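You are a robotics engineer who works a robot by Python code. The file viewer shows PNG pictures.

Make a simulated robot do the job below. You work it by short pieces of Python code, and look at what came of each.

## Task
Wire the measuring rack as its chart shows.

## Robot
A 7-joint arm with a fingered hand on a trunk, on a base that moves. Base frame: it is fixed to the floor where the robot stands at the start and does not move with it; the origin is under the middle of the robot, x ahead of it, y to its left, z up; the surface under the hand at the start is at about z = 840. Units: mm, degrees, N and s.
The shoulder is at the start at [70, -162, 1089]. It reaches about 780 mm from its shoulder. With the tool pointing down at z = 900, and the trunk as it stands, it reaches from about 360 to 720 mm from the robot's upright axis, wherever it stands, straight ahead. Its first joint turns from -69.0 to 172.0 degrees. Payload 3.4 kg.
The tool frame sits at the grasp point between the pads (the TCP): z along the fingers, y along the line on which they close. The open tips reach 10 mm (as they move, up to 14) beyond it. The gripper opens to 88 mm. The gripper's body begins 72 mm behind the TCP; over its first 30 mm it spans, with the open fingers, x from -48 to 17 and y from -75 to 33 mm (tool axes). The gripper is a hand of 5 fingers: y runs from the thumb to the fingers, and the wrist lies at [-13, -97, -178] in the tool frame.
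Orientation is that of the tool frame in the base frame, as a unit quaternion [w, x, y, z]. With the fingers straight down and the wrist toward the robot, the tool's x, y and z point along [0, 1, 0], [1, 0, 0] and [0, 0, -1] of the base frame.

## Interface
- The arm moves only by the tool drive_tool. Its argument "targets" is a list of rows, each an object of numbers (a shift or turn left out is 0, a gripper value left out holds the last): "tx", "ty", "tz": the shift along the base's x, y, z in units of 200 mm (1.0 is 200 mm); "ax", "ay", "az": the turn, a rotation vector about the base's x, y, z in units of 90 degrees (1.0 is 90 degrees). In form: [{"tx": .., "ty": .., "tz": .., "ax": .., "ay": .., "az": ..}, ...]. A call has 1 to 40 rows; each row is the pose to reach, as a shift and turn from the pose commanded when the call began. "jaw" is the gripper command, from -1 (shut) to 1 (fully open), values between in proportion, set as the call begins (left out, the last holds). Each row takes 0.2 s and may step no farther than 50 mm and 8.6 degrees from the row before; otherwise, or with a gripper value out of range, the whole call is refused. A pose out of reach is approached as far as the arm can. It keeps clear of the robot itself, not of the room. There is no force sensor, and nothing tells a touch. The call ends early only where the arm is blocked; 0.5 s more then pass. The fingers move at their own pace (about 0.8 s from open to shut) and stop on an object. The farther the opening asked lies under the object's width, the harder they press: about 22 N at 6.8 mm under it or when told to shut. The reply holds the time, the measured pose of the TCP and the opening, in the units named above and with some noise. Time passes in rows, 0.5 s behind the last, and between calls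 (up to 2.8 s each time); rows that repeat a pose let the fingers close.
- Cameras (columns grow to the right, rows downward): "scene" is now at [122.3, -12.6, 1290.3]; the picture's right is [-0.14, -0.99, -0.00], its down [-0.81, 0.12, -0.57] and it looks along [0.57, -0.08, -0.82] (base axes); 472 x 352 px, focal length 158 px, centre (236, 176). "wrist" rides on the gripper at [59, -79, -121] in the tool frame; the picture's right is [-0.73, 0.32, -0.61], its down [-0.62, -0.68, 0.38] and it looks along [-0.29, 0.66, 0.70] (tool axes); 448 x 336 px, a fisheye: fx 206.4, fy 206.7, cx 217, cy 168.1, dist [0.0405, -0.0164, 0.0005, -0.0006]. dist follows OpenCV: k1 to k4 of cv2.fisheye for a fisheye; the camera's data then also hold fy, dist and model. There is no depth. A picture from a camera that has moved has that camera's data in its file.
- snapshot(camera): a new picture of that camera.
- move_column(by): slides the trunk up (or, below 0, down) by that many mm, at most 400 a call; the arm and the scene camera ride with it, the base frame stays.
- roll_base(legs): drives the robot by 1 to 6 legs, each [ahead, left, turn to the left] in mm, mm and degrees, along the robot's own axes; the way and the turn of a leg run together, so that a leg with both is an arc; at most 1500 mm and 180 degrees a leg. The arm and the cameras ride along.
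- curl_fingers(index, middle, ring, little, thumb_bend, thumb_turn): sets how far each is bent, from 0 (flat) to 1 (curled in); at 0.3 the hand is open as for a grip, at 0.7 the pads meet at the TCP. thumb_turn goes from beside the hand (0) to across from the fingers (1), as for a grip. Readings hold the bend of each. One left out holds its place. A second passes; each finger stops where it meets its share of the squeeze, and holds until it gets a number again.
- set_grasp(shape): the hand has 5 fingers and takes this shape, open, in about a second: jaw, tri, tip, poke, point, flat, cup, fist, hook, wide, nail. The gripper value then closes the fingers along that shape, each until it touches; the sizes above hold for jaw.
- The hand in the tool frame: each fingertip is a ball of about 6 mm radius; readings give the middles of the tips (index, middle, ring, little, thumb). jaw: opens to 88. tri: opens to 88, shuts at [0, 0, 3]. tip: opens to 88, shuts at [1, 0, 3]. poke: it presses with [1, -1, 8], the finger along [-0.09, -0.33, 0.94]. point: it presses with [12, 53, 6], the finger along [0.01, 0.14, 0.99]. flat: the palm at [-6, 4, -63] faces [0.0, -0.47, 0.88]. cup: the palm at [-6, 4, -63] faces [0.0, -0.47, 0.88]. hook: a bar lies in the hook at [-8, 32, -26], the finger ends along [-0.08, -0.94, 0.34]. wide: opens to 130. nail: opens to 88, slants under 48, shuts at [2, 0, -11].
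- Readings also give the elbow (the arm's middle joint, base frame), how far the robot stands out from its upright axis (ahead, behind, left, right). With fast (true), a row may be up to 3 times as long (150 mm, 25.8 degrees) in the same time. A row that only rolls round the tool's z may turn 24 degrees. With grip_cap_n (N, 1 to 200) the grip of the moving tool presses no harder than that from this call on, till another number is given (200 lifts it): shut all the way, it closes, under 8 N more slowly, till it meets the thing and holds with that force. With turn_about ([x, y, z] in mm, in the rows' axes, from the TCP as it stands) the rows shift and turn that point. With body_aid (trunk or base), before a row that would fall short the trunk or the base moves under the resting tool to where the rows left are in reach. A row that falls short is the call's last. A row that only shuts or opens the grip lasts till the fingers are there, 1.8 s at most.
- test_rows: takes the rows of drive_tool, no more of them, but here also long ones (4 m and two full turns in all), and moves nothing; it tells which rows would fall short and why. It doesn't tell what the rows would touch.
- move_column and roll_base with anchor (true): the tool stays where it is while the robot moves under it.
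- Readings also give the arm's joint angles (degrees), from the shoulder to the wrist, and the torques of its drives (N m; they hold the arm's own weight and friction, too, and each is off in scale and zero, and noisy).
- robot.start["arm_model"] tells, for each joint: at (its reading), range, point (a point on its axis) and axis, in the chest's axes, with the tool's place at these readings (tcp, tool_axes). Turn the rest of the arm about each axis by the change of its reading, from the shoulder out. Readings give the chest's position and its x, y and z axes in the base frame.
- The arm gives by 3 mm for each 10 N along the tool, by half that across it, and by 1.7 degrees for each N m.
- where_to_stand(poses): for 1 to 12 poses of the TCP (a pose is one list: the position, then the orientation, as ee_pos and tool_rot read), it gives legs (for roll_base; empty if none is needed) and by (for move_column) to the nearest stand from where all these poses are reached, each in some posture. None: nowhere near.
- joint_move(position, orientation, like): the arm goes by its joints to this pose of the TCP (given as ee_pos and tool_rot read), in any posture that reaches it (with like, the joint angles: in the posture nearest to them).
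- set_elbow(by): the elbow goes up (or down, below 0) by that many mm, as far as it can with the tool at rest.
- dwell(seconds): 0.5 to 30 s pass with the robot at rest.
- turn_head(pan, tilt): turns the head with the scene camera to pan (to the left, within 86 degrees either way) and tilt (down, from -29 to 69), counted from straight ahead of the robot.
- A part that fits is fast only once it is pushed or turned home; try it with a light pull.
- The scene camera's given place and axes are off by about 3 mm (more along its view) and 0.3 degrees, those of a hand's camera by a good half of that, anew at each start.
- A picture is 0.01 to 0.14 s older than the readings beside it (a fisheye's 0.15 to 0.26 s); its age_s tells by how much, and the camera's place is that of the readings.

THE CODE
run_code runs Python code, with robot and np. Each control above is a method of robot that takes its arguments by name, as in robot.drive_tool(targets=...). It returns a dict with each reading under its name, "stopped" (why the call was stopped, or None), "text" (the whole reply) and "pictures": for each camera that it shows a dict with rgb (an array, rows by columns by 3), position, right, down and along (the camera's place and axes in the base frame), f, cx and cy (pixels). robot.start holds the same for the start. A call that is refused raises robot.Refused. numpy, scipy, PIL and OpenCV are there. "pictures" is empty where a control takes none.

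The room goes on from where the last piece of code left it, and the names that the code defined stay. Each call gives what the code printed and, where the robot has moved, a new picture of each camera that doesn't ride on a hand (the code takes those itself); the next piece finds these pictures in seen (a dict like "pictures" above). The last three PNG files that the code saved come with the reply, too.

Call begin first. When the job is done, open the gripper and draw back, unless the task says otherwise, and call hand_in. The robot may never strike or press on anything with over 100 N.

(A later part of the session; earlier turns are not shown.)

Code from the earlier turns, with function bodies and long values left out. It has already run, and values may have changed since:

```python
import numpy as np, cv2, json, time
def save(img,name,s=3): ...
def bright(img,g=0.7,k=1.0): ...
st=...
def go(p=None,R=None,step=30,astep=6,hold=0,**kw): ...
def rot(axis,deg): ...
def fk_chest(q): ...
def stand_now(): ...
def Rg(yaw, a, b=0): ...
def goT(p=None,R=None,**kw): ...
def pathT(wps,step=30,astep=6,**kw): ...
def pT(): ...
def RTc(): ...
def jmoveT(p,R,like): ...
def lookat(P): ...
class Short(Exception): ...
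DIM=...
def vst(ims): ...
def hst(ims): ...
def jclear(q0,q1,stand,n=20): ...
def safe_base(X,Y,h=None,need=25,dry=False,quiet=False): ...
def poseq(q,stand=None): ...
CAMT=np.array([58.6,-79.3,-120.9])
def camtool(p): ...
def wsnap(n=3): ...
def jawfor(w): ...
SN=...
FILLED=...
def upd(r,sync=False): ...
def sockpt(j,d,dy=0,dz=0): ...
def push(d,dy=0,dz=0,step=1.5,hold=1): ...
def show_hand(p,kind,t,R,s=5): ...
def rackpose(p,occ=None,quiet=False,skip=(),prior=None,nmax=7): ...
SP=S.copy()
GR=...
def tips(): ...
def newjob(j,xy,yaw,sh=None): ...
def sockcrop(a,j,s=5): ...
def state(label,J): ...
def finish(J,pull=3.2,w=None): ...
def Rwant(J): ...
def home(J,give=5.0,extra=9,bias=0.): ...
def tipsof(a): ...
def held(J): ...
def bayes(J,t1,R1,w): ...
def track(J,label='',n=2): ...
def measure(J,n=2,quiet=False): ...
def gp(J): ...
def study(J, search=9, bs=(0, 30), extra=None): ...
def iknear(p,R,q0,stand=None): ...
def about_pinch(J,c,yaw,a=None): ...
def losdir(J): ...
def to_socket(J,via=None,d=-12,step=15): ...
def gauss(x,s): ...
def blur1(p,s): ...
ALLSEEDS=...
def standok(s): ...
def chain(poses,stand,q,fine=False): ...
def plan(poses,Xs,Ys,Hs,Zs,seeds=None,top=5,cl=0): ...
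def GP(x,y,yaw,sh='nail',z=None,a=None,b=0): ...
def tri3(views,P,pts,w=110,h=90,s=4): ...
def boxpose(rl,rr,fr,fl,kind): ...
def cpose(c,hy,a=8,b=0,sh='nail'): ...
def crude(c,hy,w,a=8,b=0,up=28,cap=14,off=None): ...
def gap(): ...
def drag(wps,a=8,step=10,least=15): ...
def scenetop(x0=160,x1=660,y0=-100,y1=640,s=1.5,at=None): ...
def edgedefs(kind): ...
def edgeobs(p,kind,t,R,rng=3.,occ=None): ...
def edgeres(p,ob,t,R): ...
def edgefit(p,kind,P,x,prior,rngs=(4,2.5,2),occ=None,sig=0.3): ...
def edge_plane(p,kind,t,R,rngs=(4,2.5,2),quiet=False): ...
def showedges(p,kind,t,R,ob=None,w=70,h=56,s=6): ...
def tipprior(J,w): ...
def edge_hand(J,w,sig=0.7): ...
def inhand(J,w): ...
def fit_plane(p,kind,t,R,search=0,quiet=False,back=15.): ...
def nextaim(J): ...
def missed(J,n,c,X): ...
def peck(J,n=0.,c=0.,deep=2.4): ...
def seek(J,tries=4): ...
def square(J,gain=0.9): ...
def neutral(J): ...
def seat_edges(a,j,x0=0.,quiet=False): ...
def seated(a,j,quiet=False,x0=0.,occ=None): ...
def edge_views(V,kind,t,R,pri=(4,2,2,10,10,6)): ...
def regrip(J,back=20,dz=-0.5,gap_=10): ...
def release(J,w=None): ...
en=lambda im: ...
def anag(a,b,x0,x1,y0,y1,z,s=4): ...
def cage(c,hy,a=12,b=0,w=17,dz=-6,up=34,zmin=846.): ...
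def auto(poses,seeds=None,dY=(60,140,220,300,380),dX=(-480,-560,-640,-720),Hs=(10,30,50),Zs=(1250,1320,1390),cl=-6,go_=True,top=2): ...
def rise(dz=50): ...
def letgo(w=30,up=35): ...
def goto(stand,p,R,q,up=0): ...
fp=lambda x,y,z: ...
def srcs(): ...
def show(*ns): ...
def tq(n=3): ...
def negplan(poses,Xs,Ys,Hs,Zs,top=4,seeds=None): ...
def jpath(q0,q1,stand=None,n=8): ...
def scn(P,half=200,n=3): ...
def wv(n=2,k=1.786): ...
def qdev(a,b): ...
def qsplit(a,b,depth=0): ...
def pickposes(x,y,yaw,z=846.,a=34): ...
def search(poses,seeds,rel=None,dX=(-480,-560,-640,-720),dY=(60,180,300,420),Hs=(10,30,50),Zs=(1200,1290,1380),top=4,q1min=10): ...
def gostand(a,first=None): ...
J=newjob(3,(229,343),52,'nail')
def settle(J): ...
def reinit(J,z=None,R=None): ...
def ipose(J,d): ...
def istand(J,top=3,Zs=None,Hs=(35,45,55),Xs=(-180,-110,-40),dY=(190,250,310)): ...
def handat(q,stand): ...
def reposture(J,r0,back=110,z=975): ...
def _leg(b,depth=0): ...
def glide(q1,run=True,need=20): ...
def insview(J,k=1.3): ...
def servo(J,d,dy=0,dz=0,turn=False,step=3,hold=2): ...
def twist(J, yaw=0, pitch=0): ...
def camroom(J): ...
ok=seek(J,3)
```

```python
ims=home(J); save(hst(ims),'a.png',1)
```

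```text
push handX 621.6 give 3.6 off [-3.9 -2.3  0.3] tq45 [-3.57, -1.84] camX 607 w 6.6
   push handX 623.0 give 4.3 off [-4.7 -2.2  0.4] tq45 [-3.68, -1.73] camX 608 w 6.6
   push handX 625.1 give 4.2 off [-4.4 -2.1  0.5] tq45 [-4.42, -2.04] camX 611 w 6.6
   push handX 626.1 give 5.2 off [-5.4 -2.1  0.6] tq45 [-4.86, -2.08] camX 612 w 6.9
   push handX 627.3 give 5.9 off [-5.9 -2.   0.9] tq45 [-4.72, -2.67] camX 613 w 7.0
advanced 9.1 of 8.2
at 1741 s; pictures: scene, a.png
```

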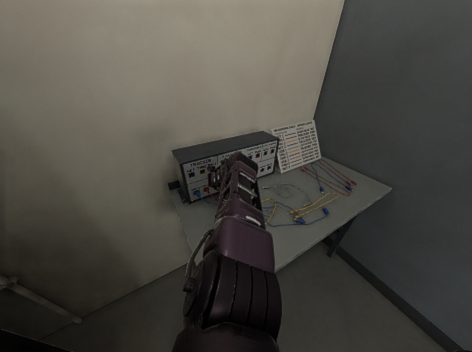

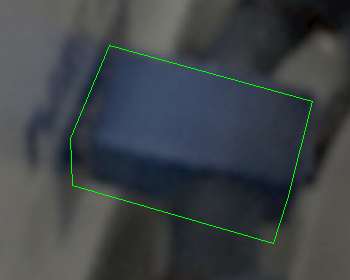

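```python
ims=[]
for k in range(2):
    push(1.8,step=0.9); ims.append(state('push',J)); print(tips())
save(hst(ims),'a.png',1)
```

```text
push handX 628.5 give 6.5 off [-6.3 -1.7  1.2] tq45 [-5.05, -2.69] camX 615 w 7.0
ix [1.6, 9.3, -8.0] th [-3.1, -13.6, -11.8] d 23.7 w 7.0
   push handX 629.6 give 7.3 off [-7.1 -1.5  1.6] tq45 [-5.34, -2.7] camX 616 w 6.9
ix [1.6, 9.9, -8.9] th [-3.5, -13.3, -12.3] d 24.0 w 6.9
at 1742 s; pictures: scene, a.png
```

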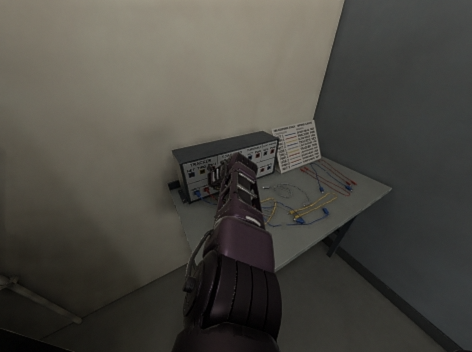

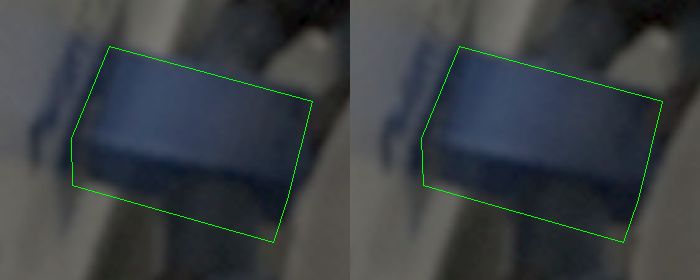

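```python
ims=finish(J); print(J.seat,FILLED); show('seated')
a=J.a; save(hst(ims+[sockcrop(a,0)]),'a.png',1); save(wv(),'b.png',1)
```

```text
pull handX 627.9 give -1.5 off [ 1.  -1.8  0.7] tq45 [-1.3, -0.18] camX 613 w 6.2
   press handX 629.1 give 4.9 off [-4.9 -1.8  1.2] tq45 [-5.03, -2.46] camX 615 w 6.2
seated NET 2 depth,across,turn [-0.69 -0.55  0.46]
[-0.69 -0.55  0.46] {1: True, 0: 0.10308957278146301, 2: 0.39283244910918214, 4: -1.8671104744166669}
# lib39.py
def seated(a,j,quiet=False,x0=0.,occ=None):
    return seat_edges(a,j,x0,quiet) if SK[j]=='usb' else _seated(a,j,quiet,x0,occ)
at 1751 s; pictures: scene, a.png, b.png
```

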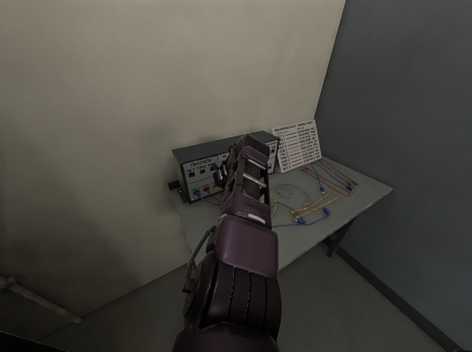

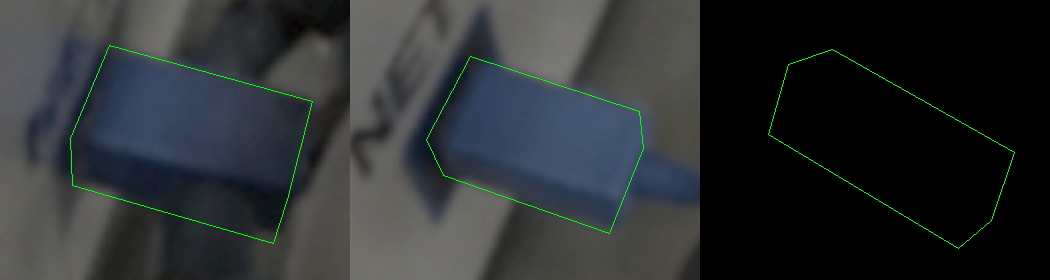

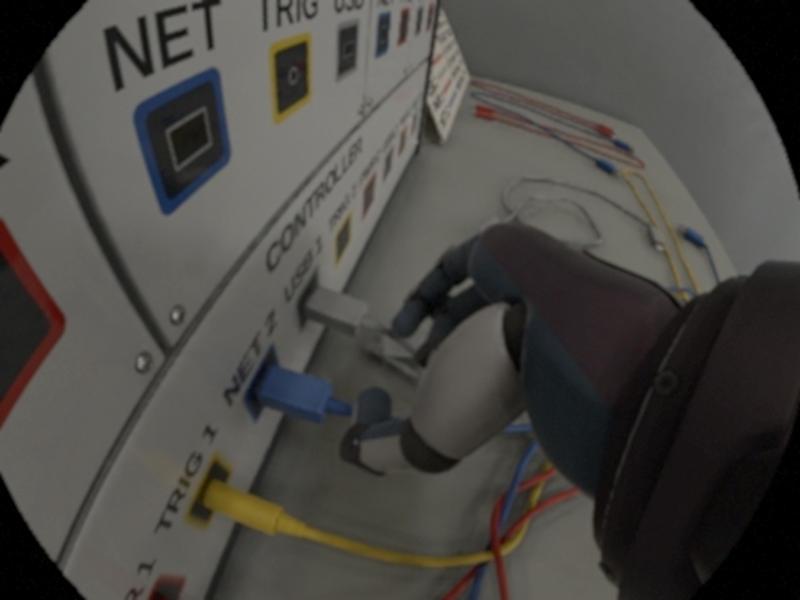

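```python
FILLED[3]=-0.7
open('lib56.py','w').write('''
def check(j,rel=(-70,-8,16),a=36,yaw=0,go_=True):
    R=RK@Rg(yaw,a); p=SP[j]+RK@np.array(rel,float)
    if go_: goT(p,R,step=20,astep=6,hold=3,quiet=True)
    A=rackpose(wsnap(5),skip=(j,),quiet=True); x=seated(A,j,quiet=True); print(SN[j],'depth,across,turn',np.round(x,2),'n',len(A['ob']),'off',A['off'].round(1)); st.A=A
    return sockcrop(A,j)
''')
exec(open('lib56.py').read())
goT(pT()+[-8,0,14],step=8,quiet=True)
ims=[check(j,(-72,-10,34)) for j in (3,4,2,1,0)]
save(vst([hst(ims[:3]),hst(ims[3:])]),'a.png',1)
```

```text
NET 2 depth,across,turn [-0.43 -0.61  0.06] n 7 off [ 0.3  0.  -1. ]
USB 1 depth,across,turn [-2.38  0.9  -5.01] n 7 off [-0.1 -1.  -0. ]
TRIG 1 depth,across,turn [0.46 0.16 0.37] n 5 off [-0.3  0.  -0.1]
PWR 1 depth,across,turn [1.53 0.35 1.17] n 5 off [-1.1 -0.8 -1.2]
NET 1 depth,across,turn [-1.47 -1.36  6.13] n 4 off [-0.3  0.9 -1.1]
at 1758 s; pictures: scene, a.png
```

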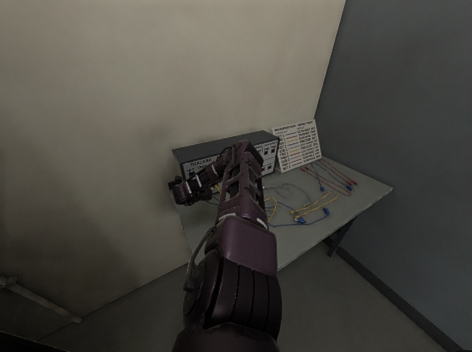

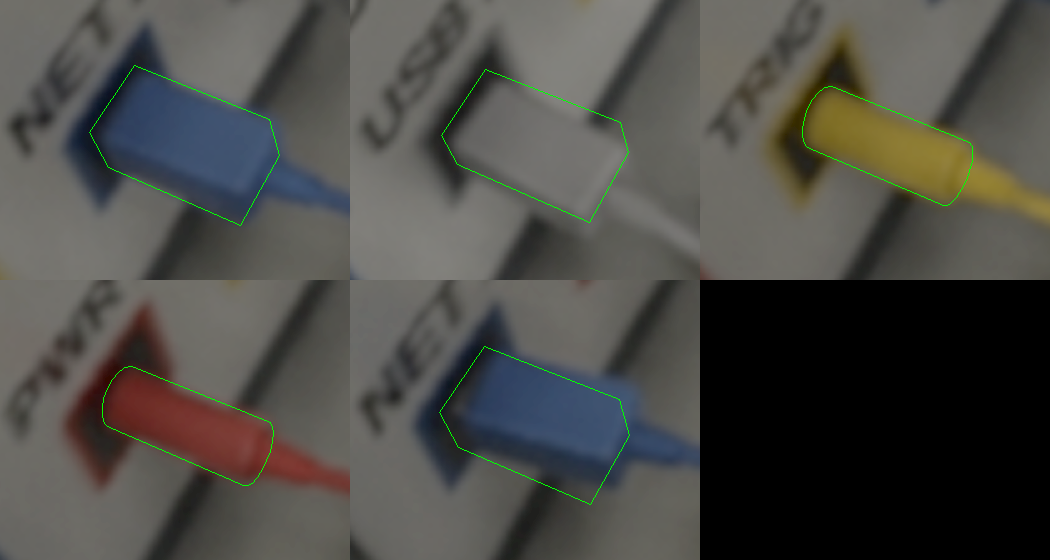

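```python
open('lib57.py','w').write('''
def hold_seated(j,back=20,dz=-0.5):
    K=newjob(j,(0,0),0,'nail'); regrip(K,back,dz); K.back=back
    tt,Rt=pT()+K.off0,RTc(); K.th=Rt.T@(SP[j]-tt); K.Rh=Rt.T@RK
    return K
''')
exec(open('lib57.py').read())
print(st.q.round(),stand_now())
r=plan([(np.array([560,497,950.]),Rg(-2,34)),cpose(sockpt(0,-20),-2,34),cpose(sockpt(0,-13),-2,34)],(-220,-160,-100),(640,705),(25,35,45),(1200,1260),[ALLSEEDS[0]],top=3,cl=-20)
goto(r[0][2],np.array([560,497,950.]),Rg(-2,34),r[0][3][0])
K=hold_seated(0); ims=[state('grip',K)]
push(-3,step=1.5); ims.append(state('pull',K)); push(3,step=1.5)
for k in range(3):
    push(3 if k<2 else 2.5,step=1); ims.append(state('push',K))
save(vst([hst(ims[:3]),hst(ims[3:])]),'a.png',1)
```

```text
[  30.   98.  -67.   99. -136.   80.    0.] [-108.52  641.6    54.56 1209.6 ]
1.4 19 (-100, 705, 25, 1260) [  88   58 -123   86 -135   80   -4] [  74   43 -117   51 -130   64  -15] [  72   42 -114   47 -130   63  -17]
1.4 19 (-100, 705, 45, 1260) [  54   88  -88   95 -141   80   -5] [  53   73  -93   65 -138   65  -11] [  56   72  -96   62 -136   64  -12]
0.6 19 (-100, 640, 25, 1260) [  93   46 -132   84 -126   80    3] [  75   35 -120   49 -126   68  -12] [  74   34 -117   44 -127   67  -15]
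stand [ -97.  701.   25. 1262.] tcp [560. 489. 954.] q [  92.   57. -128.   88. -133.   78.   -2.]
ix [2.8, 11.0, -10.5] th [1.4, -14.6, -11.5] d 25.7 w 11.5 [-1.   0.2 -0.2]
   grip handX 623.6 give -0.6 off [-0.3  0.5 -0.5] tq45 [-1.48, -0.65] camX 606 w 11.5
   pull handX 623.1 give -3.1 off [ 2.1  0.7 -1. ] tq45 [-0.33, 0.23] camX 605 w 9.9
   push handX 623.3 give 2.7 off [-3.7  0.5 -0.7] tq45 [-2.83, -1.38] camX 605 w 10.6
   push handX 625.1 give 3.9 off [-4.9  0.1 -0.6] tq45 [-3.4, -2.0] camX 607 w 10.7
   push handX 626.6 give 4.9 off [-5.9  0.6 -0.5] tq45 [-4.56, -2.42] camX 609 w 10.9
at 1781 s; pictures: scene, a.png
```

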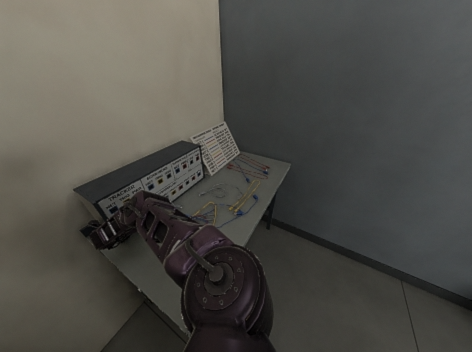

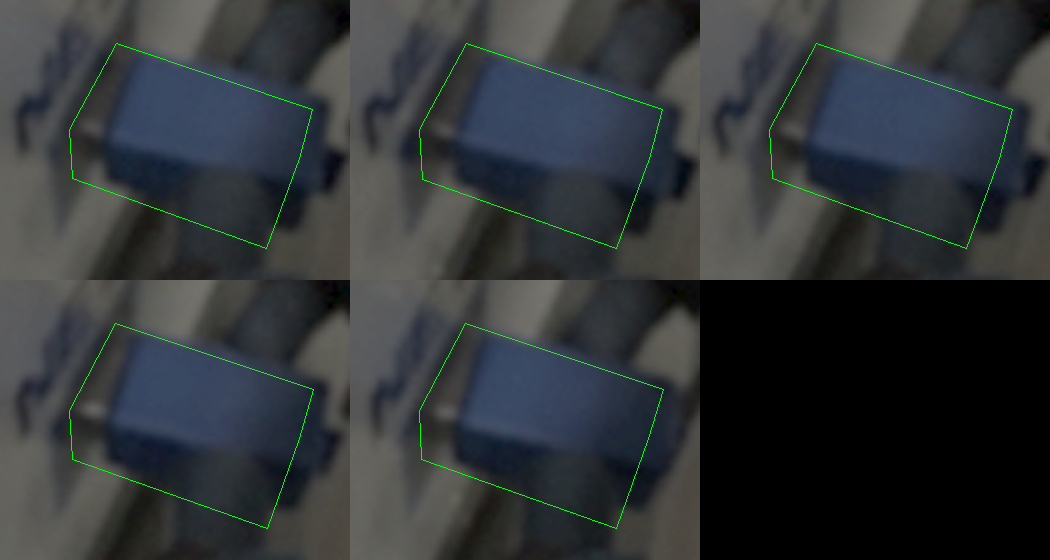

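```python
push(-4.5,step=1.5); ims=[state('ease',K)]
push(0,2.0,0,step=0.7); ims.append(state('left',K))
push(0,1.5,-0.5,step=0.7); ims.append(state('left',K))
for k in range(3):
    push(3 if k<1 else 2,step=1); ims.append(state('push',K))
save(vst([hst(ims[:3]),hst(ims[3:])]),'a.png',1); print(tips())
```

```text
ease handX 626.4 give 0.6 off [-1.9  1.1 -0.4] tq45 [-2.54, -1.08] camX 608 w 10.8
   left handX 625.4 give 1.6 off [-2.8  1.5 -0.8] tq45 [-2.48, -1.13] camX 607 w 10.9
   left handX 625.2 give 1.8 off [-3.1  1.  -0.6] tq45 [-2.62, -1.03] camX 607 w 11.0
   push handX 625.9 give 4.2 off [-5.2  0.7 -1. ] tq45 [-4.16, -1.98] camX 608 w 11.0
   push handX 627.0 give 5.0 off [-6.1  0.5 -0.8] tq45 [-4.12, -2.36] camX 609 w 11.1
   push handX 628.5 give 5.6 off [-6.6 -0.5 -0.3] tq45 [-3.11, -2.6] camX 611 w 11.2
ix [1.7, 10.2, -10.4] th [1.6, -15.3, -10.2] d 25.5 w 11.2
at 1787 s; pictures: scene, a.png
```

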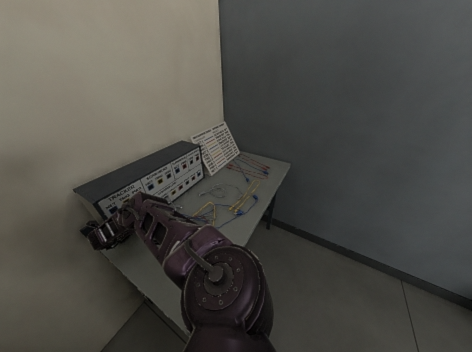

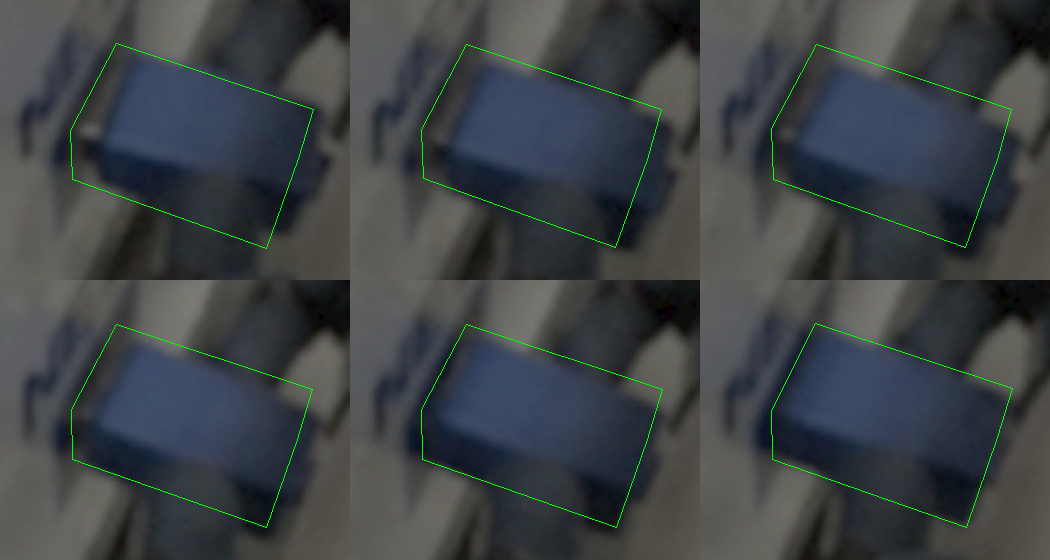

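```python
push(1.5,step=0.8); ims=[state('push',K)]
ims+=finish(K)[:1]; goT(pT()+[-8,0,14],step=8,quiet=True)
ims2=[check(0,(-72,-10,34))]; A0=st.A; ims2.append(check(0,(-40,0,22),a=34)); A0b=st.A
goT(pT()+[-35,0,12],step=10,quiet=True)
ims2.append(check(3,(-72,-10,34))); A3=st.A; ims2.append(check(3,(-40,0,22),a=34)); A3b=st.A
save(vst([hst(ims),hst([ims2[0],ims2[2]]),hst([ims2[1],ims2[3]])]),'a.png',1.3)
```

```text
push handX 629.7 give 5.8 off [-6.8 -0.3  0.2] tq45 [-3.81, -2.87] camX 612 w 11.5
   pull handX 627.9 give -1.4 off [ 0.2  0.9 -0.1] tq45 [0.04, 0.22] camX 610 w 11.0
   press handX 629.4 give 4.8 off [-6.1 -0.2 -0.5] tq45 [-3.16, -2.0] camX 611 w 11.4
seated NET 1 depth,across,turn [-0.01 -0.22 -1.37]
NET 1 depth,across,turn [ 0.56 -0.31 -1.23] n 4 off [-0.9 -0.5 -0.4]
NET 1 depth,across,turn [ 0.39 -0.13 -1.47] n 4 off [-1.1 -0.3 -1.1]
NET 2 depth,across,turn [-0.55 -0.74 -0.11] n 6 off [-1.2 -0.2 -1.5]
NET 2 depth,across,turn [-0.46 -0.14  0.71] n 7 off [-0.4 -1.8 -0.7]
at 1803 s; pictures: scene, a.png
```

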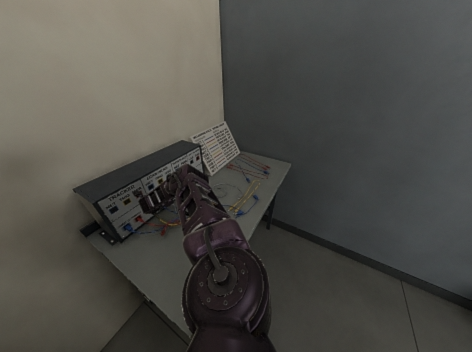

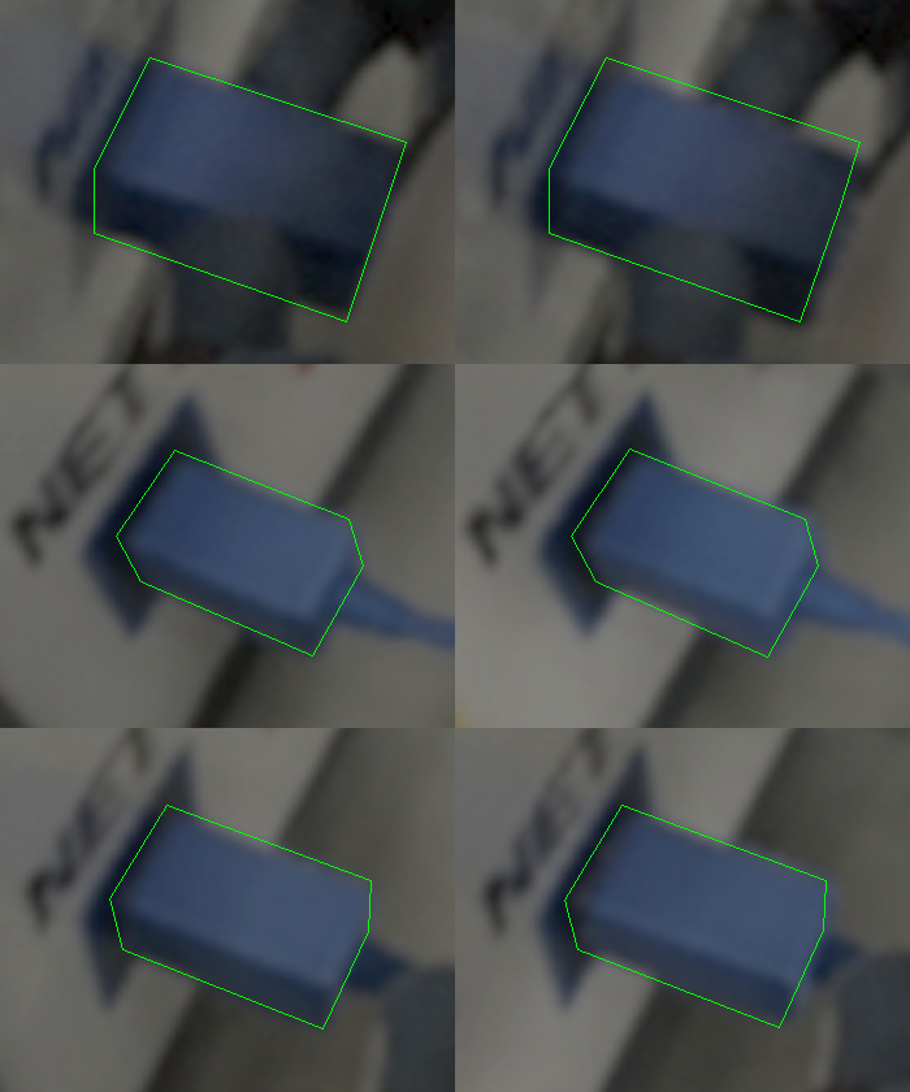

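```python
open('lib58.py','w').write('''
def qstate(J):
    import io,contextlib
    with contextlib.redirect_stdout(io.StringIO()): im=state('',J)
    return im
def wiggle(J,give=5.2,amp=1.8,extra=4.0):
    ims=[qstate(J)]; log=[(round(J.hx,1),round(J.give,1))]; h0=J.hx
    for k in range(4):
        if J.give>give-0.6: break
        push(min(give-J.give+0.5,3.5),step=1); qstate(J)
    h1=J.hx; log.append((round(J.hx,1),round(J.give,1))); ims.append(sockcrop(J.a,J.j)); at=np.zeros(2)
    for o in ((1,0),(0,1),(-1,0),(0,-1),(0,0)):
        o=np.array(o)*amp; add=float(np.clip(give-J.give,0,1.5)) if J.hx<h1+extra else 0
        push(add,*(o-at),step=0.9); at=o; qstate(J); log.append((round(J.hx,1),round(J.give,1)))
    ims.append(sockcrop(J.a,J.j)); print('wiggle (handX,give)',[(float(a),float(b)) for a,b in log],tips()); return ims
''')
exec(open('lib58.py').read())
print(st.q.round())
K=hold_seated(3); ims=wiggle(K); ims+=finish(K)[1:]; save(hst(ims),'a.png',1.1)
```

```text
[  81.   64. -126.   61. -134.   51.  -19.]
ix [2.5, 10.0, -9.5] th [2.0, -14.6, -11.8] d 24.7 w 11.2 [-0.6 -0.5  0. ]
wiggle (handX,give) [(623.7, -0.1), (626.1, 5.8), (627.2, 4.6), (628.7, 3.8), (629.3, 4.6), (629.9, 4.6), (629.9, 5.2)] ix [2.0, 11.5, -9.7] th [-0.9, -13.9, -12.0] d 25.7 w 10.4
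   pull handX 628.7 give -2.0 off [1.1 0.2 0.2] tq45 [-1.67, -0.2] camX 610 w 9.7
   press handX 629.5 give 4.9 off [-5.2 -0.1  0.6] tq45 [-5.17, -1.74] camX 611 w 9.7
seated NET 2 depth,across,turn [-0.82 -0.75  0.21]
at 1824 s; pictures: scene, a.png
```

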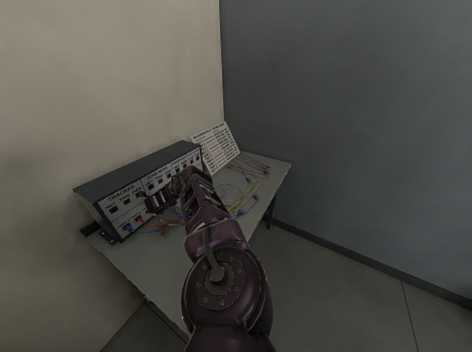

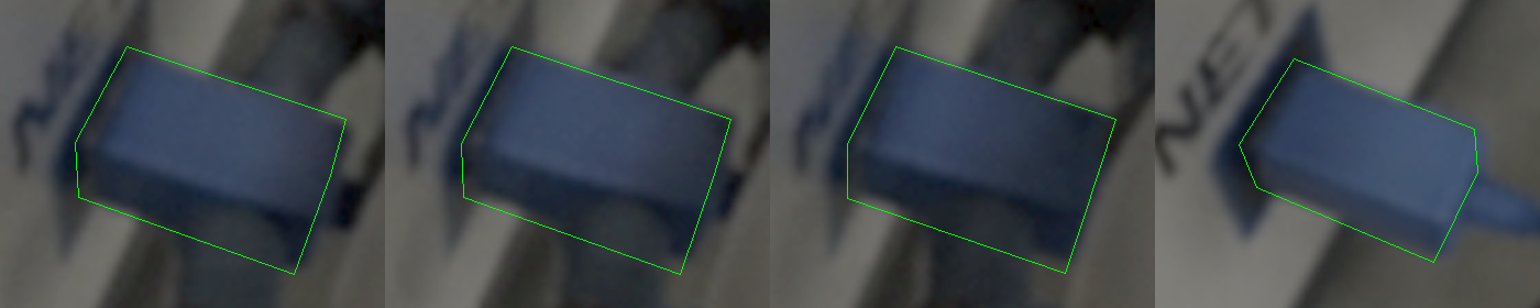

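```python
K=hold_seated(3,back=36.5); ims=[state('grip',K)]
for d in (4,2,2,1.5,1.5):
    push(d,step=1); ims.append(state('push',K)); print(tips())
    if K.give>8: break
save(vst([hst(ims[:3]),hst(ims[3:])]),'a.png',1.1)
```

```text
ix [2.9, 8.0, -8.7] th [1.9, -15.4, -10.7] d 23.5 w 5.8 [-1.2 -0.4 -0.6]
   grip handX 606.8 give -0.1 off [-1.1 -0.6 -0.8] tq45 [-2.04, -0.35] camX 588 w 5.8
   push handX 606.8 give 3.9 off [-4.9 -1.2 -0.2] tq45 [-2.75, -1.46] camX 589 w 6.0
ix [2.9, 8.0, -8.7] th [1.4, -15.2, -11.4] d 23.4 w 6.0
   push handX 607.5 give 5.2 off [-6.2 -1.3  0.2] tq45 [-3.45, -1.83] camX 589 w 6.0
ix [2.9, 8.0, -8.7] th [0.2, -15.3, -10.8] d 23.5 w 6.0
   push handX 608.4 give 6.2 off [-7.3 -1.9  0.7] tq45 [-3.45, -2.03] camX 590 w 6.1
ix [2.9, 8.0, -8.7] th [0.2, -15.3, -10.8] d 23.5 w 6.1
   push handX 609.4 give 6.8 off [-7.8 -2.   0.7] tq45 [-3.6, -2.3] camX 591 w 5.6
ix [3.0, 8.5, -9.6] th [-1.6, -14.7, -10.6] d 23.7 w 5.6
   push handX 610.6 give 7.0 off [-8.1 -2.   0.5] tq45 [-4.3, -2.61] camX 593 w 5.6
ix [3.0, 8.5, -9.6] th [-1.6, -14.7, -10.6] d 23.7 w 5.6
at 1835 s; pictures: scene, a.png
```

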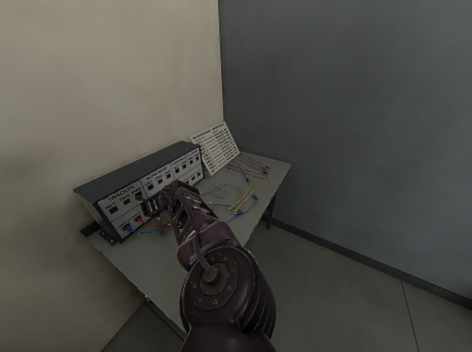

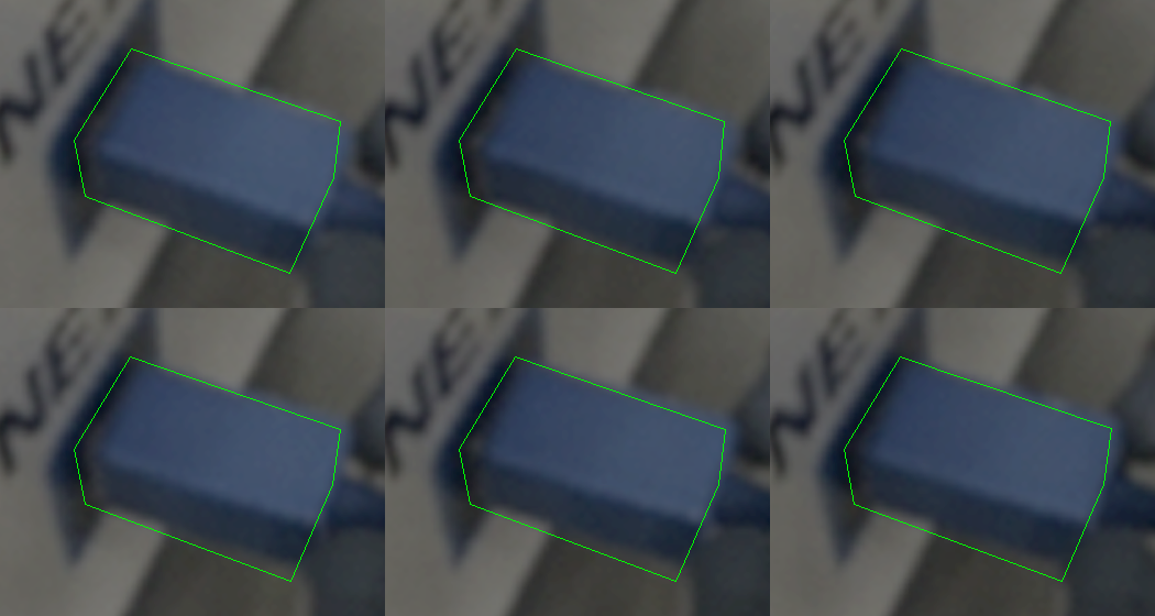

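```python
def jac():
    s=stand_now(); Rc=rot([0,0,1],s[2]); t,R,P,A=fk_chest(st.q); c=t+R@GR['nail']['P']
    return np.cross(A,c-P)@Rc.T/1000
def tqs(n=4):
    v=[]
    for i in range(n): v.append(robot.snapshot(camera='wrist')['joint torques'])
    return np.mean(v,0)
print(jac().round(3)); T1=tqs(); push(-K.give+0.3,step=2,hold=2); qstate(K); T0=tqs(); print(K.give,(T1-T0).round(2))
print('F',np.linalg.lstsq(jac(),T1-T0,rcond=None)[0].round(1),(T1-T0)/jac()[:,0])
```

```text
[[ 0.33  0.15  0.42]
 [-0.18 -0.66  0.16]
 [ 0.15  0.19  0.11]
 [-0.08  0.36 -0.22]
 [-0.07  0.03 -0.08]
 [-0.11 -0.15  0.02]
 [ 0.02 -0.01  0.02]]
Traceback (most recent call last):
  File "code306", line 8, in <module>
    print(jac().round(3)); T1=tqs(); push(-K.give+0.3,step=2,hold=2); qstate(K); T0=tqs(); print(K.give,(T1-T0).round(2))
                              ~~~^^
  File "code306", line 6, in tqs
    for i in range(n): v.append(robot.snapshot(camera='wrist')['joint torques'])
                                ~~~~~~~~~~~~~~~~~~~~~~~~~~~~~~^^^^^^^^^^^^^^^^^
KeyError: 'joint torques'
at 1835 s; pictures: none, as the robot has not moved
```

```python
def tqs(n=3):
    v=[]
    for i in range(n): upd(robot.dwell(seconds=0.5)); v.append(st.last['joint torques'])
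    return np.mean(v,0)
T1=tqs(); push(-K.give+0.3,step=2,hold=2); qstate(K); T0=tqs(); print(K.give,(T1-T0).round(2))
print('F',np.linalg.lstsq(jac(),T1-T0,rcond=None)[0].round(1),((T1-T0)/jac()[:,0]).round())
```

```text
0.9780729754131698 [ 4.93 -2.08  1.64 -1.53 -1.76 -1.98  0.26]
F [17.6 -2.  -1.7] [15. 11. 10. 18. 24. 19. 16.]
at 1840 s; pictures: scene
```

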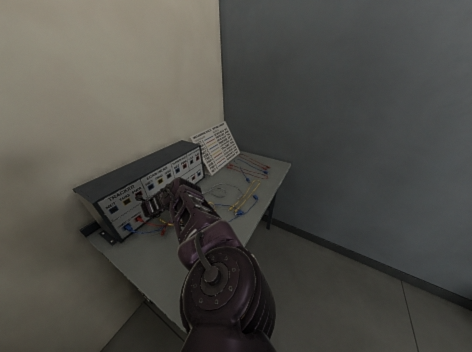

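```python
go(hold=3,jaw=jawfor(27),quiet=True,free=False); goT(pT()+[-6,0,15],step=6,quiet=True,free=False); goT(pT()+[-45,-5,30],step=12,hold=1,quiet=True)
def rposes(j,a=62,back=36):
    R=RK@Rg(0,a); p=sockpt(j,-back)-R@GR['nail']['P']
    return [(p+[-45,0,60],R),(p,R),(p+[14,0,0],R)]
P_=rposes(3)+rposes(4)
print(chain(P_,stand_now(),st.q))
r=plan(P_,(-260,-190,-120),(520,600,680),(25,40,55),(1100,1160,1220),[ALLSEEDS[0]],top=5,cl=-20)
```

```text
None
11.7 55 (-190, 600, 55, 1100) [  34  111  -76   88 -151   59   14] [  27   97  -72   68 -152   52   13] [  23   94  -66   62 -151   50    9] [  15  114  -77   82 -150   44   28] [   9   98  -68   60 -149   40   21] [   7   95  -62   53 -147   38   14]
7.6 55 (-190, 600, 55, 1160) [  32  104  -82   83 -156   58   23] [  29   88  -80   59 -156   49   20] [  32   85  -79   52 -155   47   15] [  20  106  -82   77 -156   46   32] [  19   88  -78   50 -154   38   24] [  23   84  -78   42 -152   35   17]
6.9 55 (-190, 520, 55, 1100) [  32  105  -64   93 -151   74   10] [  27   92  -59   74 -155   67    7] [  28   89  -57   68 -156   65    3] [  13  113  -63   90 -147   59   22] [   5   97  -51   70 -151   56   15] [   3   94  -44   65 -151   54   10]
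6.9 55 (-190, 600, 25, 1100) [  93   67 -110   80 -157   74   -6] [  86   54 -117   57 -153   59    0] [  85   50 -118   49 -150   55   -1] [  96   71 -114   77 -157   66   -8] [  85   58 -116   52 -154   52   -2] [  83   54 -117   44 -150   47   -4]
5.8 55 (-190, 520, 55, 1160) [  38   98  -75   89 -156   73   16] [  38   84  -78   66 -158   63   14] [  43   82  -82   60 -157   60   12] [  32  103  -78   86 -155   63   21] [  30   87  -76   62 -157   54   18] [  33   85  -77   56 -156   52   14]
at 1844 s; pictures: scene
```

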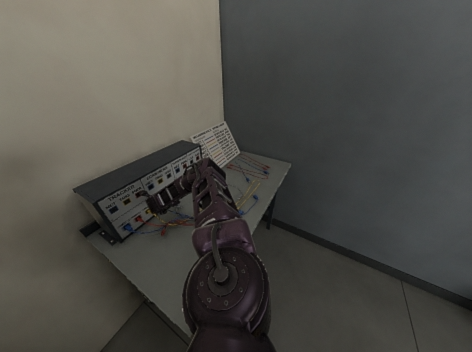

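```python
open('lib59.py','w').write('''
def jac():
    s=stand_now(); Rc=rot([0,0,1],s[2]); t,R,P,A=fk_chest(st.q); c=t+R@GR['nail']['P']
    return np.cross(A,c-P)@Rc.T/1000
def tqs(n=2):
    v=[]
    for i in range(n): upd(robot.dwell(seconds=0.5)); v.append(st.last['joint torques'])
    return np.mean(v,0)
def force(T0,T=None):
    W=np.array([.5,.5,.6,.7,1.5,1.5,1.5]); d=(np.array(st.last['joint torques']) if T is None else T)-T0
    return np.linalg.lstsq(jac()*W[:,None],d*W,rcond=None)[0]
def rposes(j,a=62,back=36):
    R=RK@Rg(0,a); p=sockpt(j,-back)-R@GR['nail']['P']
    return [(p+[-45,0,60],R),(p,R),(p+[14,0,0],R)]
def boot_place(j,a=62,back=38,w=22,dz=0):
    K=newjob(j,(0,0),0,'nail'); R=RK@Rg(0,a); p=sockpt(j,-back,0,dz)-R@GR['nail']['P']; K.back=back
    pathT([(p+[-22,0,38],R),(p+[-5,0,16],R)],step=14,hold=2,quiet=True,jaw=jawfor(w))
    o=rackpose(wsnap(2),quiet=True,skip=(j,))['off']; goT(p-o+[-1,0,2],step=5,hold=1,quiet=True,free=False)
    o=rackpose(wsnap(2),quiet=True,skip=(j,))['off']; goT(p-o,step=2,hold=1,quiet=True,free=False)
    K.off0=rackpose(wsnap(3),quiet=True,skip=(j,))['off']; tt,Rt=pT()+K.off0,RTc(); K.th=Rt.T@(SP[j]-tt); K.Rh=Rt.T@RK
    return K
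''')
exec(open('lib59.py').read())
goto(r[0][2],*P_[0],r[0][3][0]); K=boot_place(3); print(K.off0,st.q.round(),tips()); save(hst([wv(3)]),'a.png',1)
```

```text
stand [-186.  596.   55. 1100.] tcp [570. 330. 944.] q [  35.  111.  -78.   88. -152.   59.   15.]
[ 0.56  2.2  -0.18] [  34.   98.  -78.   71. -153.   54.   14.] ix [2.1, 16.8, -10.4] th [2.1, -18.2, -12.0] d 35.0 w 22.6
at 1859 s; pictures: scene, a.png
```

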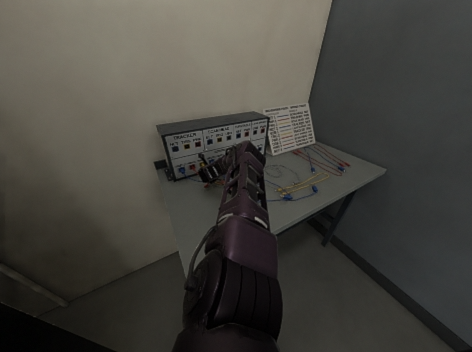

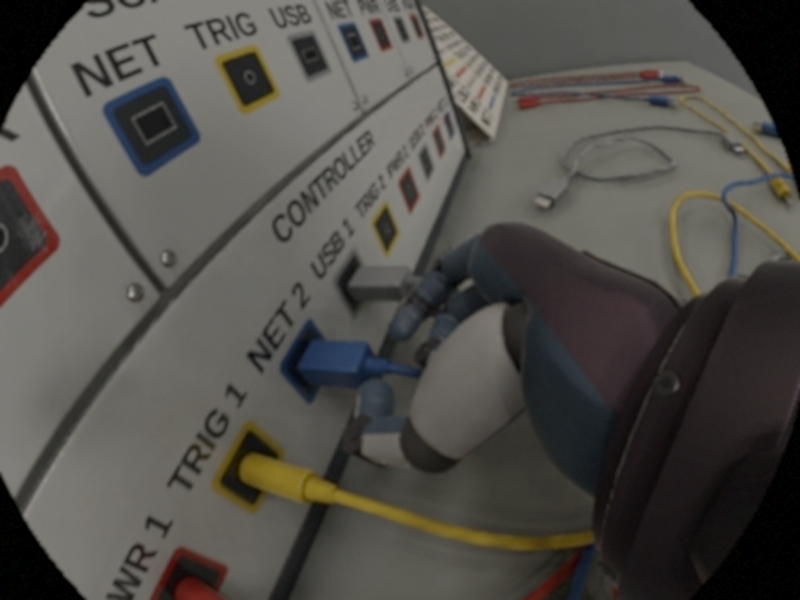

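```python
go(hold=3,jaw=-1,grip_cap_n=5,quiet=True,free=False); go(hold=2,jaw=-1,grip_cap_n=200,quiet=True,free=False); print(tips())
T0=tqs(); ims=[qstate(K)]; h0=K.hx
for k in range(10):
    push(3 if k<2 else 2,step=1); T=tqs(1); F=force(T0,T); im=qstate(K); f=np.array(st.last['fingertips'])
    print('hand %.1f give %.1f'%(K.hx-h0,K.give),'F',F.round(),f[0].round(1),f[4].round(1))
    if k%2==1 or F[0]>36: ims.append(im)
    if F[0]>36 or K.give>14: break
save(vst([hst(ims[:3]),hst(ims[3:])]) if len(ims)>3 else hst(ims),'a.png',1.1)
```

```text
ix [3.2, 1.7, -10.5] th [1.7, -12.2, -10.9] d 14.0 w 0.1
hand 0.2 give 4.0 F [6. 0. 0.] [  3.2   1.7 -10.5] [  1.7 -12.2 -10.9]
hand 0.4 give 6.8 F [13.  0. -0.] [  3.2   1.7 -10.5] [  1.7 -12.2 -10.9]
hand 1.4 give 7.9 F [19. -1. -0.] [ 2.9  3.4 -9.9] [  0.8 -11.9 -12.2]
hand 2.3 give 8.9 F [19. -1. -0.] [  3.2   2.4 -10.8] [  0.8 -11.9 -12.2]
hand 3.4 give 9.8 F [26. -1.  1.] [ 3.2  2.2 -9.4] [  0.6 -12.9 -11.4]
hand 3.9 give 11.3 F [29. -1.  3.] [  2.8   2.7 -10.4] [  0.6 -12.9 -11.4]
hand 4.4 give 12.8 F [35. -0.  3.] [  4.1   2.6 -11.2] [  0.6 -12.9 -11.4]
hand 4.6 give 14.6 F [39. -1.  3.] [  4.1   2.6 -11.2] [  0.6 -12.9 -11.4]
at 1874 s; pictures: scene, a.png
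```

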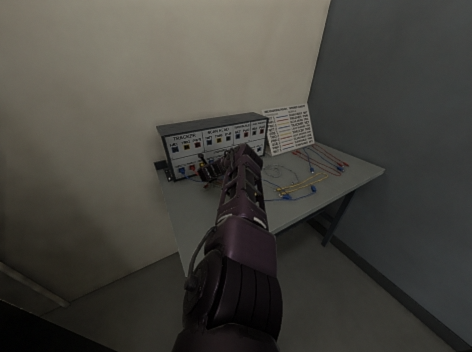

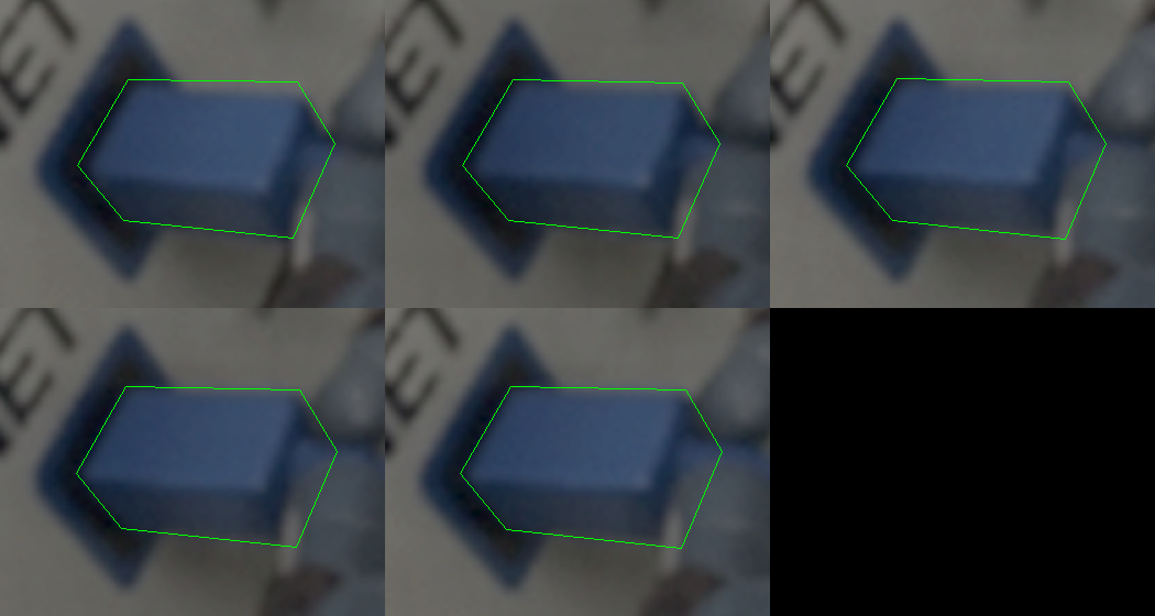

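```python
def boot_off(K,w=22):
    push(-K.give-1,step=3); go(hold=3,jaw=jawfor(w),quiet=True,free=False); goT(pT()+[-6,0,16],step=6,quiet=True,free=False); goT(pT()+[-25,-5,22],step=12,quiet=True)
boot_off(K)
ims=[check(3,(-72,-10,34)),check(3,(-40,0,22),a=34)]
goT(pT()+[-30,0,12],step=10,quiet=True); ims+=[check(4,(-72,-10,34)),check(4,(-40,0,22),a=34)]
save(hst(ims),'a.png',1.1); print(st.q.round())
```

```text
NET 2 depth,across,turn [ 0.46 -0.4  -1.38] n 7 off [-0.2  0.2 -0.3]
NET 2 depth,across,turn [ 0.37 -0.31 -1.1 ] n 7 off [ 0.3  0.4 -0.9]
USB 1 depth,across,turn [-2.35  0.6  -2.47] n 7 off [-0.  -0.2  1. ]
USB 1 depth,across,turn [-2.77  0.66 -3.25] n 7 off [0.4 0.3 0.2]
[  31.  101.  -62.   53. -114.   55.  -48.]
at 1887 s; pictures: scene, a.png
```

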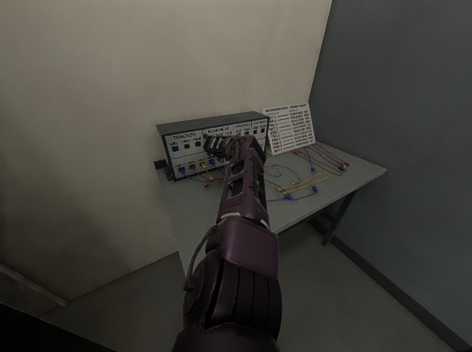

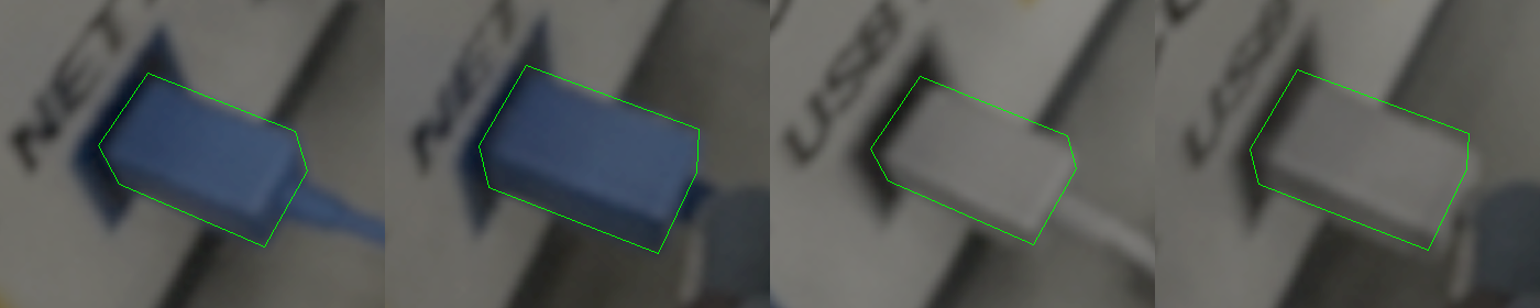

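```python
FILLED[3]=0.4
open('lib60.py','w').write('''
def boot_off(K,w=22):
    push(-K.give-1,step=3); go(hold=3,jaw=jawfor(w),quiet=True,free=False); goT(pT()+[-6,0,16],step=6,quiet=True,free=False); goT(pT()+[-25,-5,22],step=12,quiet=True)
def seat(j,Fmax=36,a=62,back=38,dz=0,off=True):
    K=boot_place(j,a,back,dz=dz); ims=[sockcrop(rackpose(wsnap(2),quiet=True,skip=(j,)),j)]
    go(hold=3,jaw=-1,grip_cap_n=5,quiet=True,free=False); go(hold=2,jaw=-1,grip_cap_n=200,quiet=True,free=False); print(tips())
    T0=tqs(); ims.append(qstate(K)); h0=K.hx; log=[]
    for k in range(12):
        push(3 if k<2 else 2,step=1); F=force(T0,tqs(1)); im=qstate(K); log.append('%.1f/%.0f'%(K.hx-h0,F[0]))
        if F[0]>Fmax or K.give>14 or K.hx-h0>12: break
    ims.append(im); print(SN[j],'travel/force',' '.join(log),'F',F.round(),tips())
    if off: boot_off(K)
    st.K=K; return ims
''')
exec(open('lib60.py').read())
P_=rposes(4); q,e,m=iknear(*P_[0],np.array([20,110,-77,82,-150,44,28.])); print(q.round(),e,m)
goT(pT()+[-40,0,30],step=12,quiet=True); glide(q,need=15)
ims=seat(4); ims.append(check(4,(-72,-10,34))); save(hst(ims),'a.png',1.1)
```

```text
[  19.  115.  -78.   84. -151.   46.   26.] 4.214425339191308e-05 13.140021282681886
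ix [3.8, 2.3, -9.4] th [2.2, -12.1, -12.0] d 14.7 w 0.1
USB 1 travel/force 0.8/11 1.6/16 2.4/21 2.9/24 3.4/30 4.3/34 4.4/36 5.0/45 F [45. -2. -0.] ix [3.9, 2.4, -11.7] th [1.3, -13.1, -12.1] d 15.7 w 2.4
USB 1 depth,across,turn [-1.19  0.83  0.2 ] n 7 off [-0.2 -0.1 -0.5]
at 1915 s; pictures: scene, a.png
```

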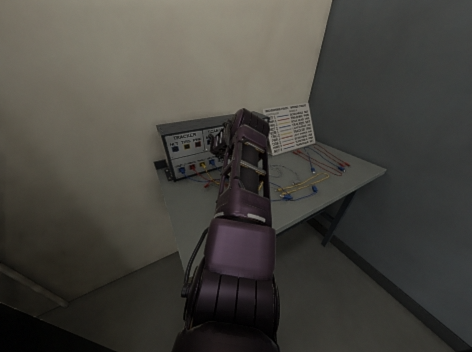

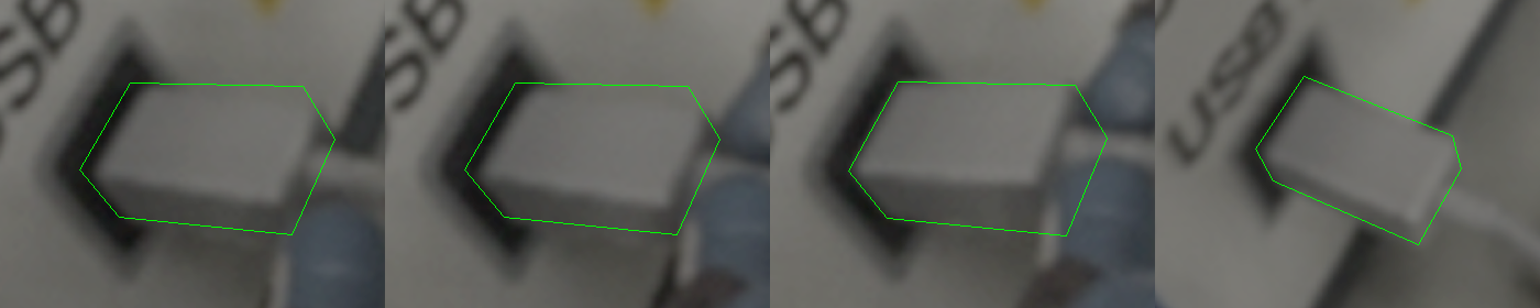

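```python
FILLED[4]=-1.2
goT(pT()+[-25,0,25],step=12,quiet=True)
safe_base(-186,680,55,quiet=True,need=25)
P_=rposes(2); q,e,m=iknear(*P_[0],np.array([25,112,-77,85,-150,52,20.])); print(q.round(),e,m); glide(q,need=15)
ims=seat(2,Fmax=30); ims.append(check(2,(-72,-10,34)))
goT(pT()+[-25,0,25],step=12,quiet=True)
P_=rposes(1); q,e,m=iknear(*P_[0],np.array([34,112,-77,85,-150,59,14.])); print(q.round(),e,m); glide(q,need=15)
ims2=seat(1,Fmax=30); ims2.append(check(1,(-72,-10,34))); save(vst([hst(ims),hst(ims2)]),'a.png',1.1)
```

```text
[  25.  113.  -76.   87. -150.   53.   20.] 0.0008295598377851443 13.576787698990813
ix [2.7, 4.2, -9.5] th [1.3, -11.2, -10.9] d 15.5 w 0.2
TRIG 1 travel/force 0.0/8 0.4/16 1.1/20 1.9/24 2.1/28 2.5/36 F [36. -3.  3.] ix [3.3, 4.7, -9.5] th [0.2, -10.0, -12.5] d 15.3 w 2.7
TRIG 1 depth,across,turn [0.36 0.04 0.47] n 6 off [-0.4 -0.9 -0.7]
[  34.  110.  -72.   92. -151.   66.   13.] 0.00021658868280784657 13.217730336853293
ix [3.2, 3.4, -10.0] th [2.1, -10.6, -11.9] d 14.2 w 0.0
PWR 1 travel/force 0.4/8 1.2/13 2.0/19 2.3/23 3.2/29 3.4/32 F [32.  1.  3.] ix [2.7, 2.0, -11.3] th [0.9, -12.0, -13.0] d 14.2 w 1.8
PWR 1 depth,across,turn [1.1  0.12 0.79] n 5 off [-1.2  0.2 -1. ]
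at 1969 s; pictures: scene, a.png
```

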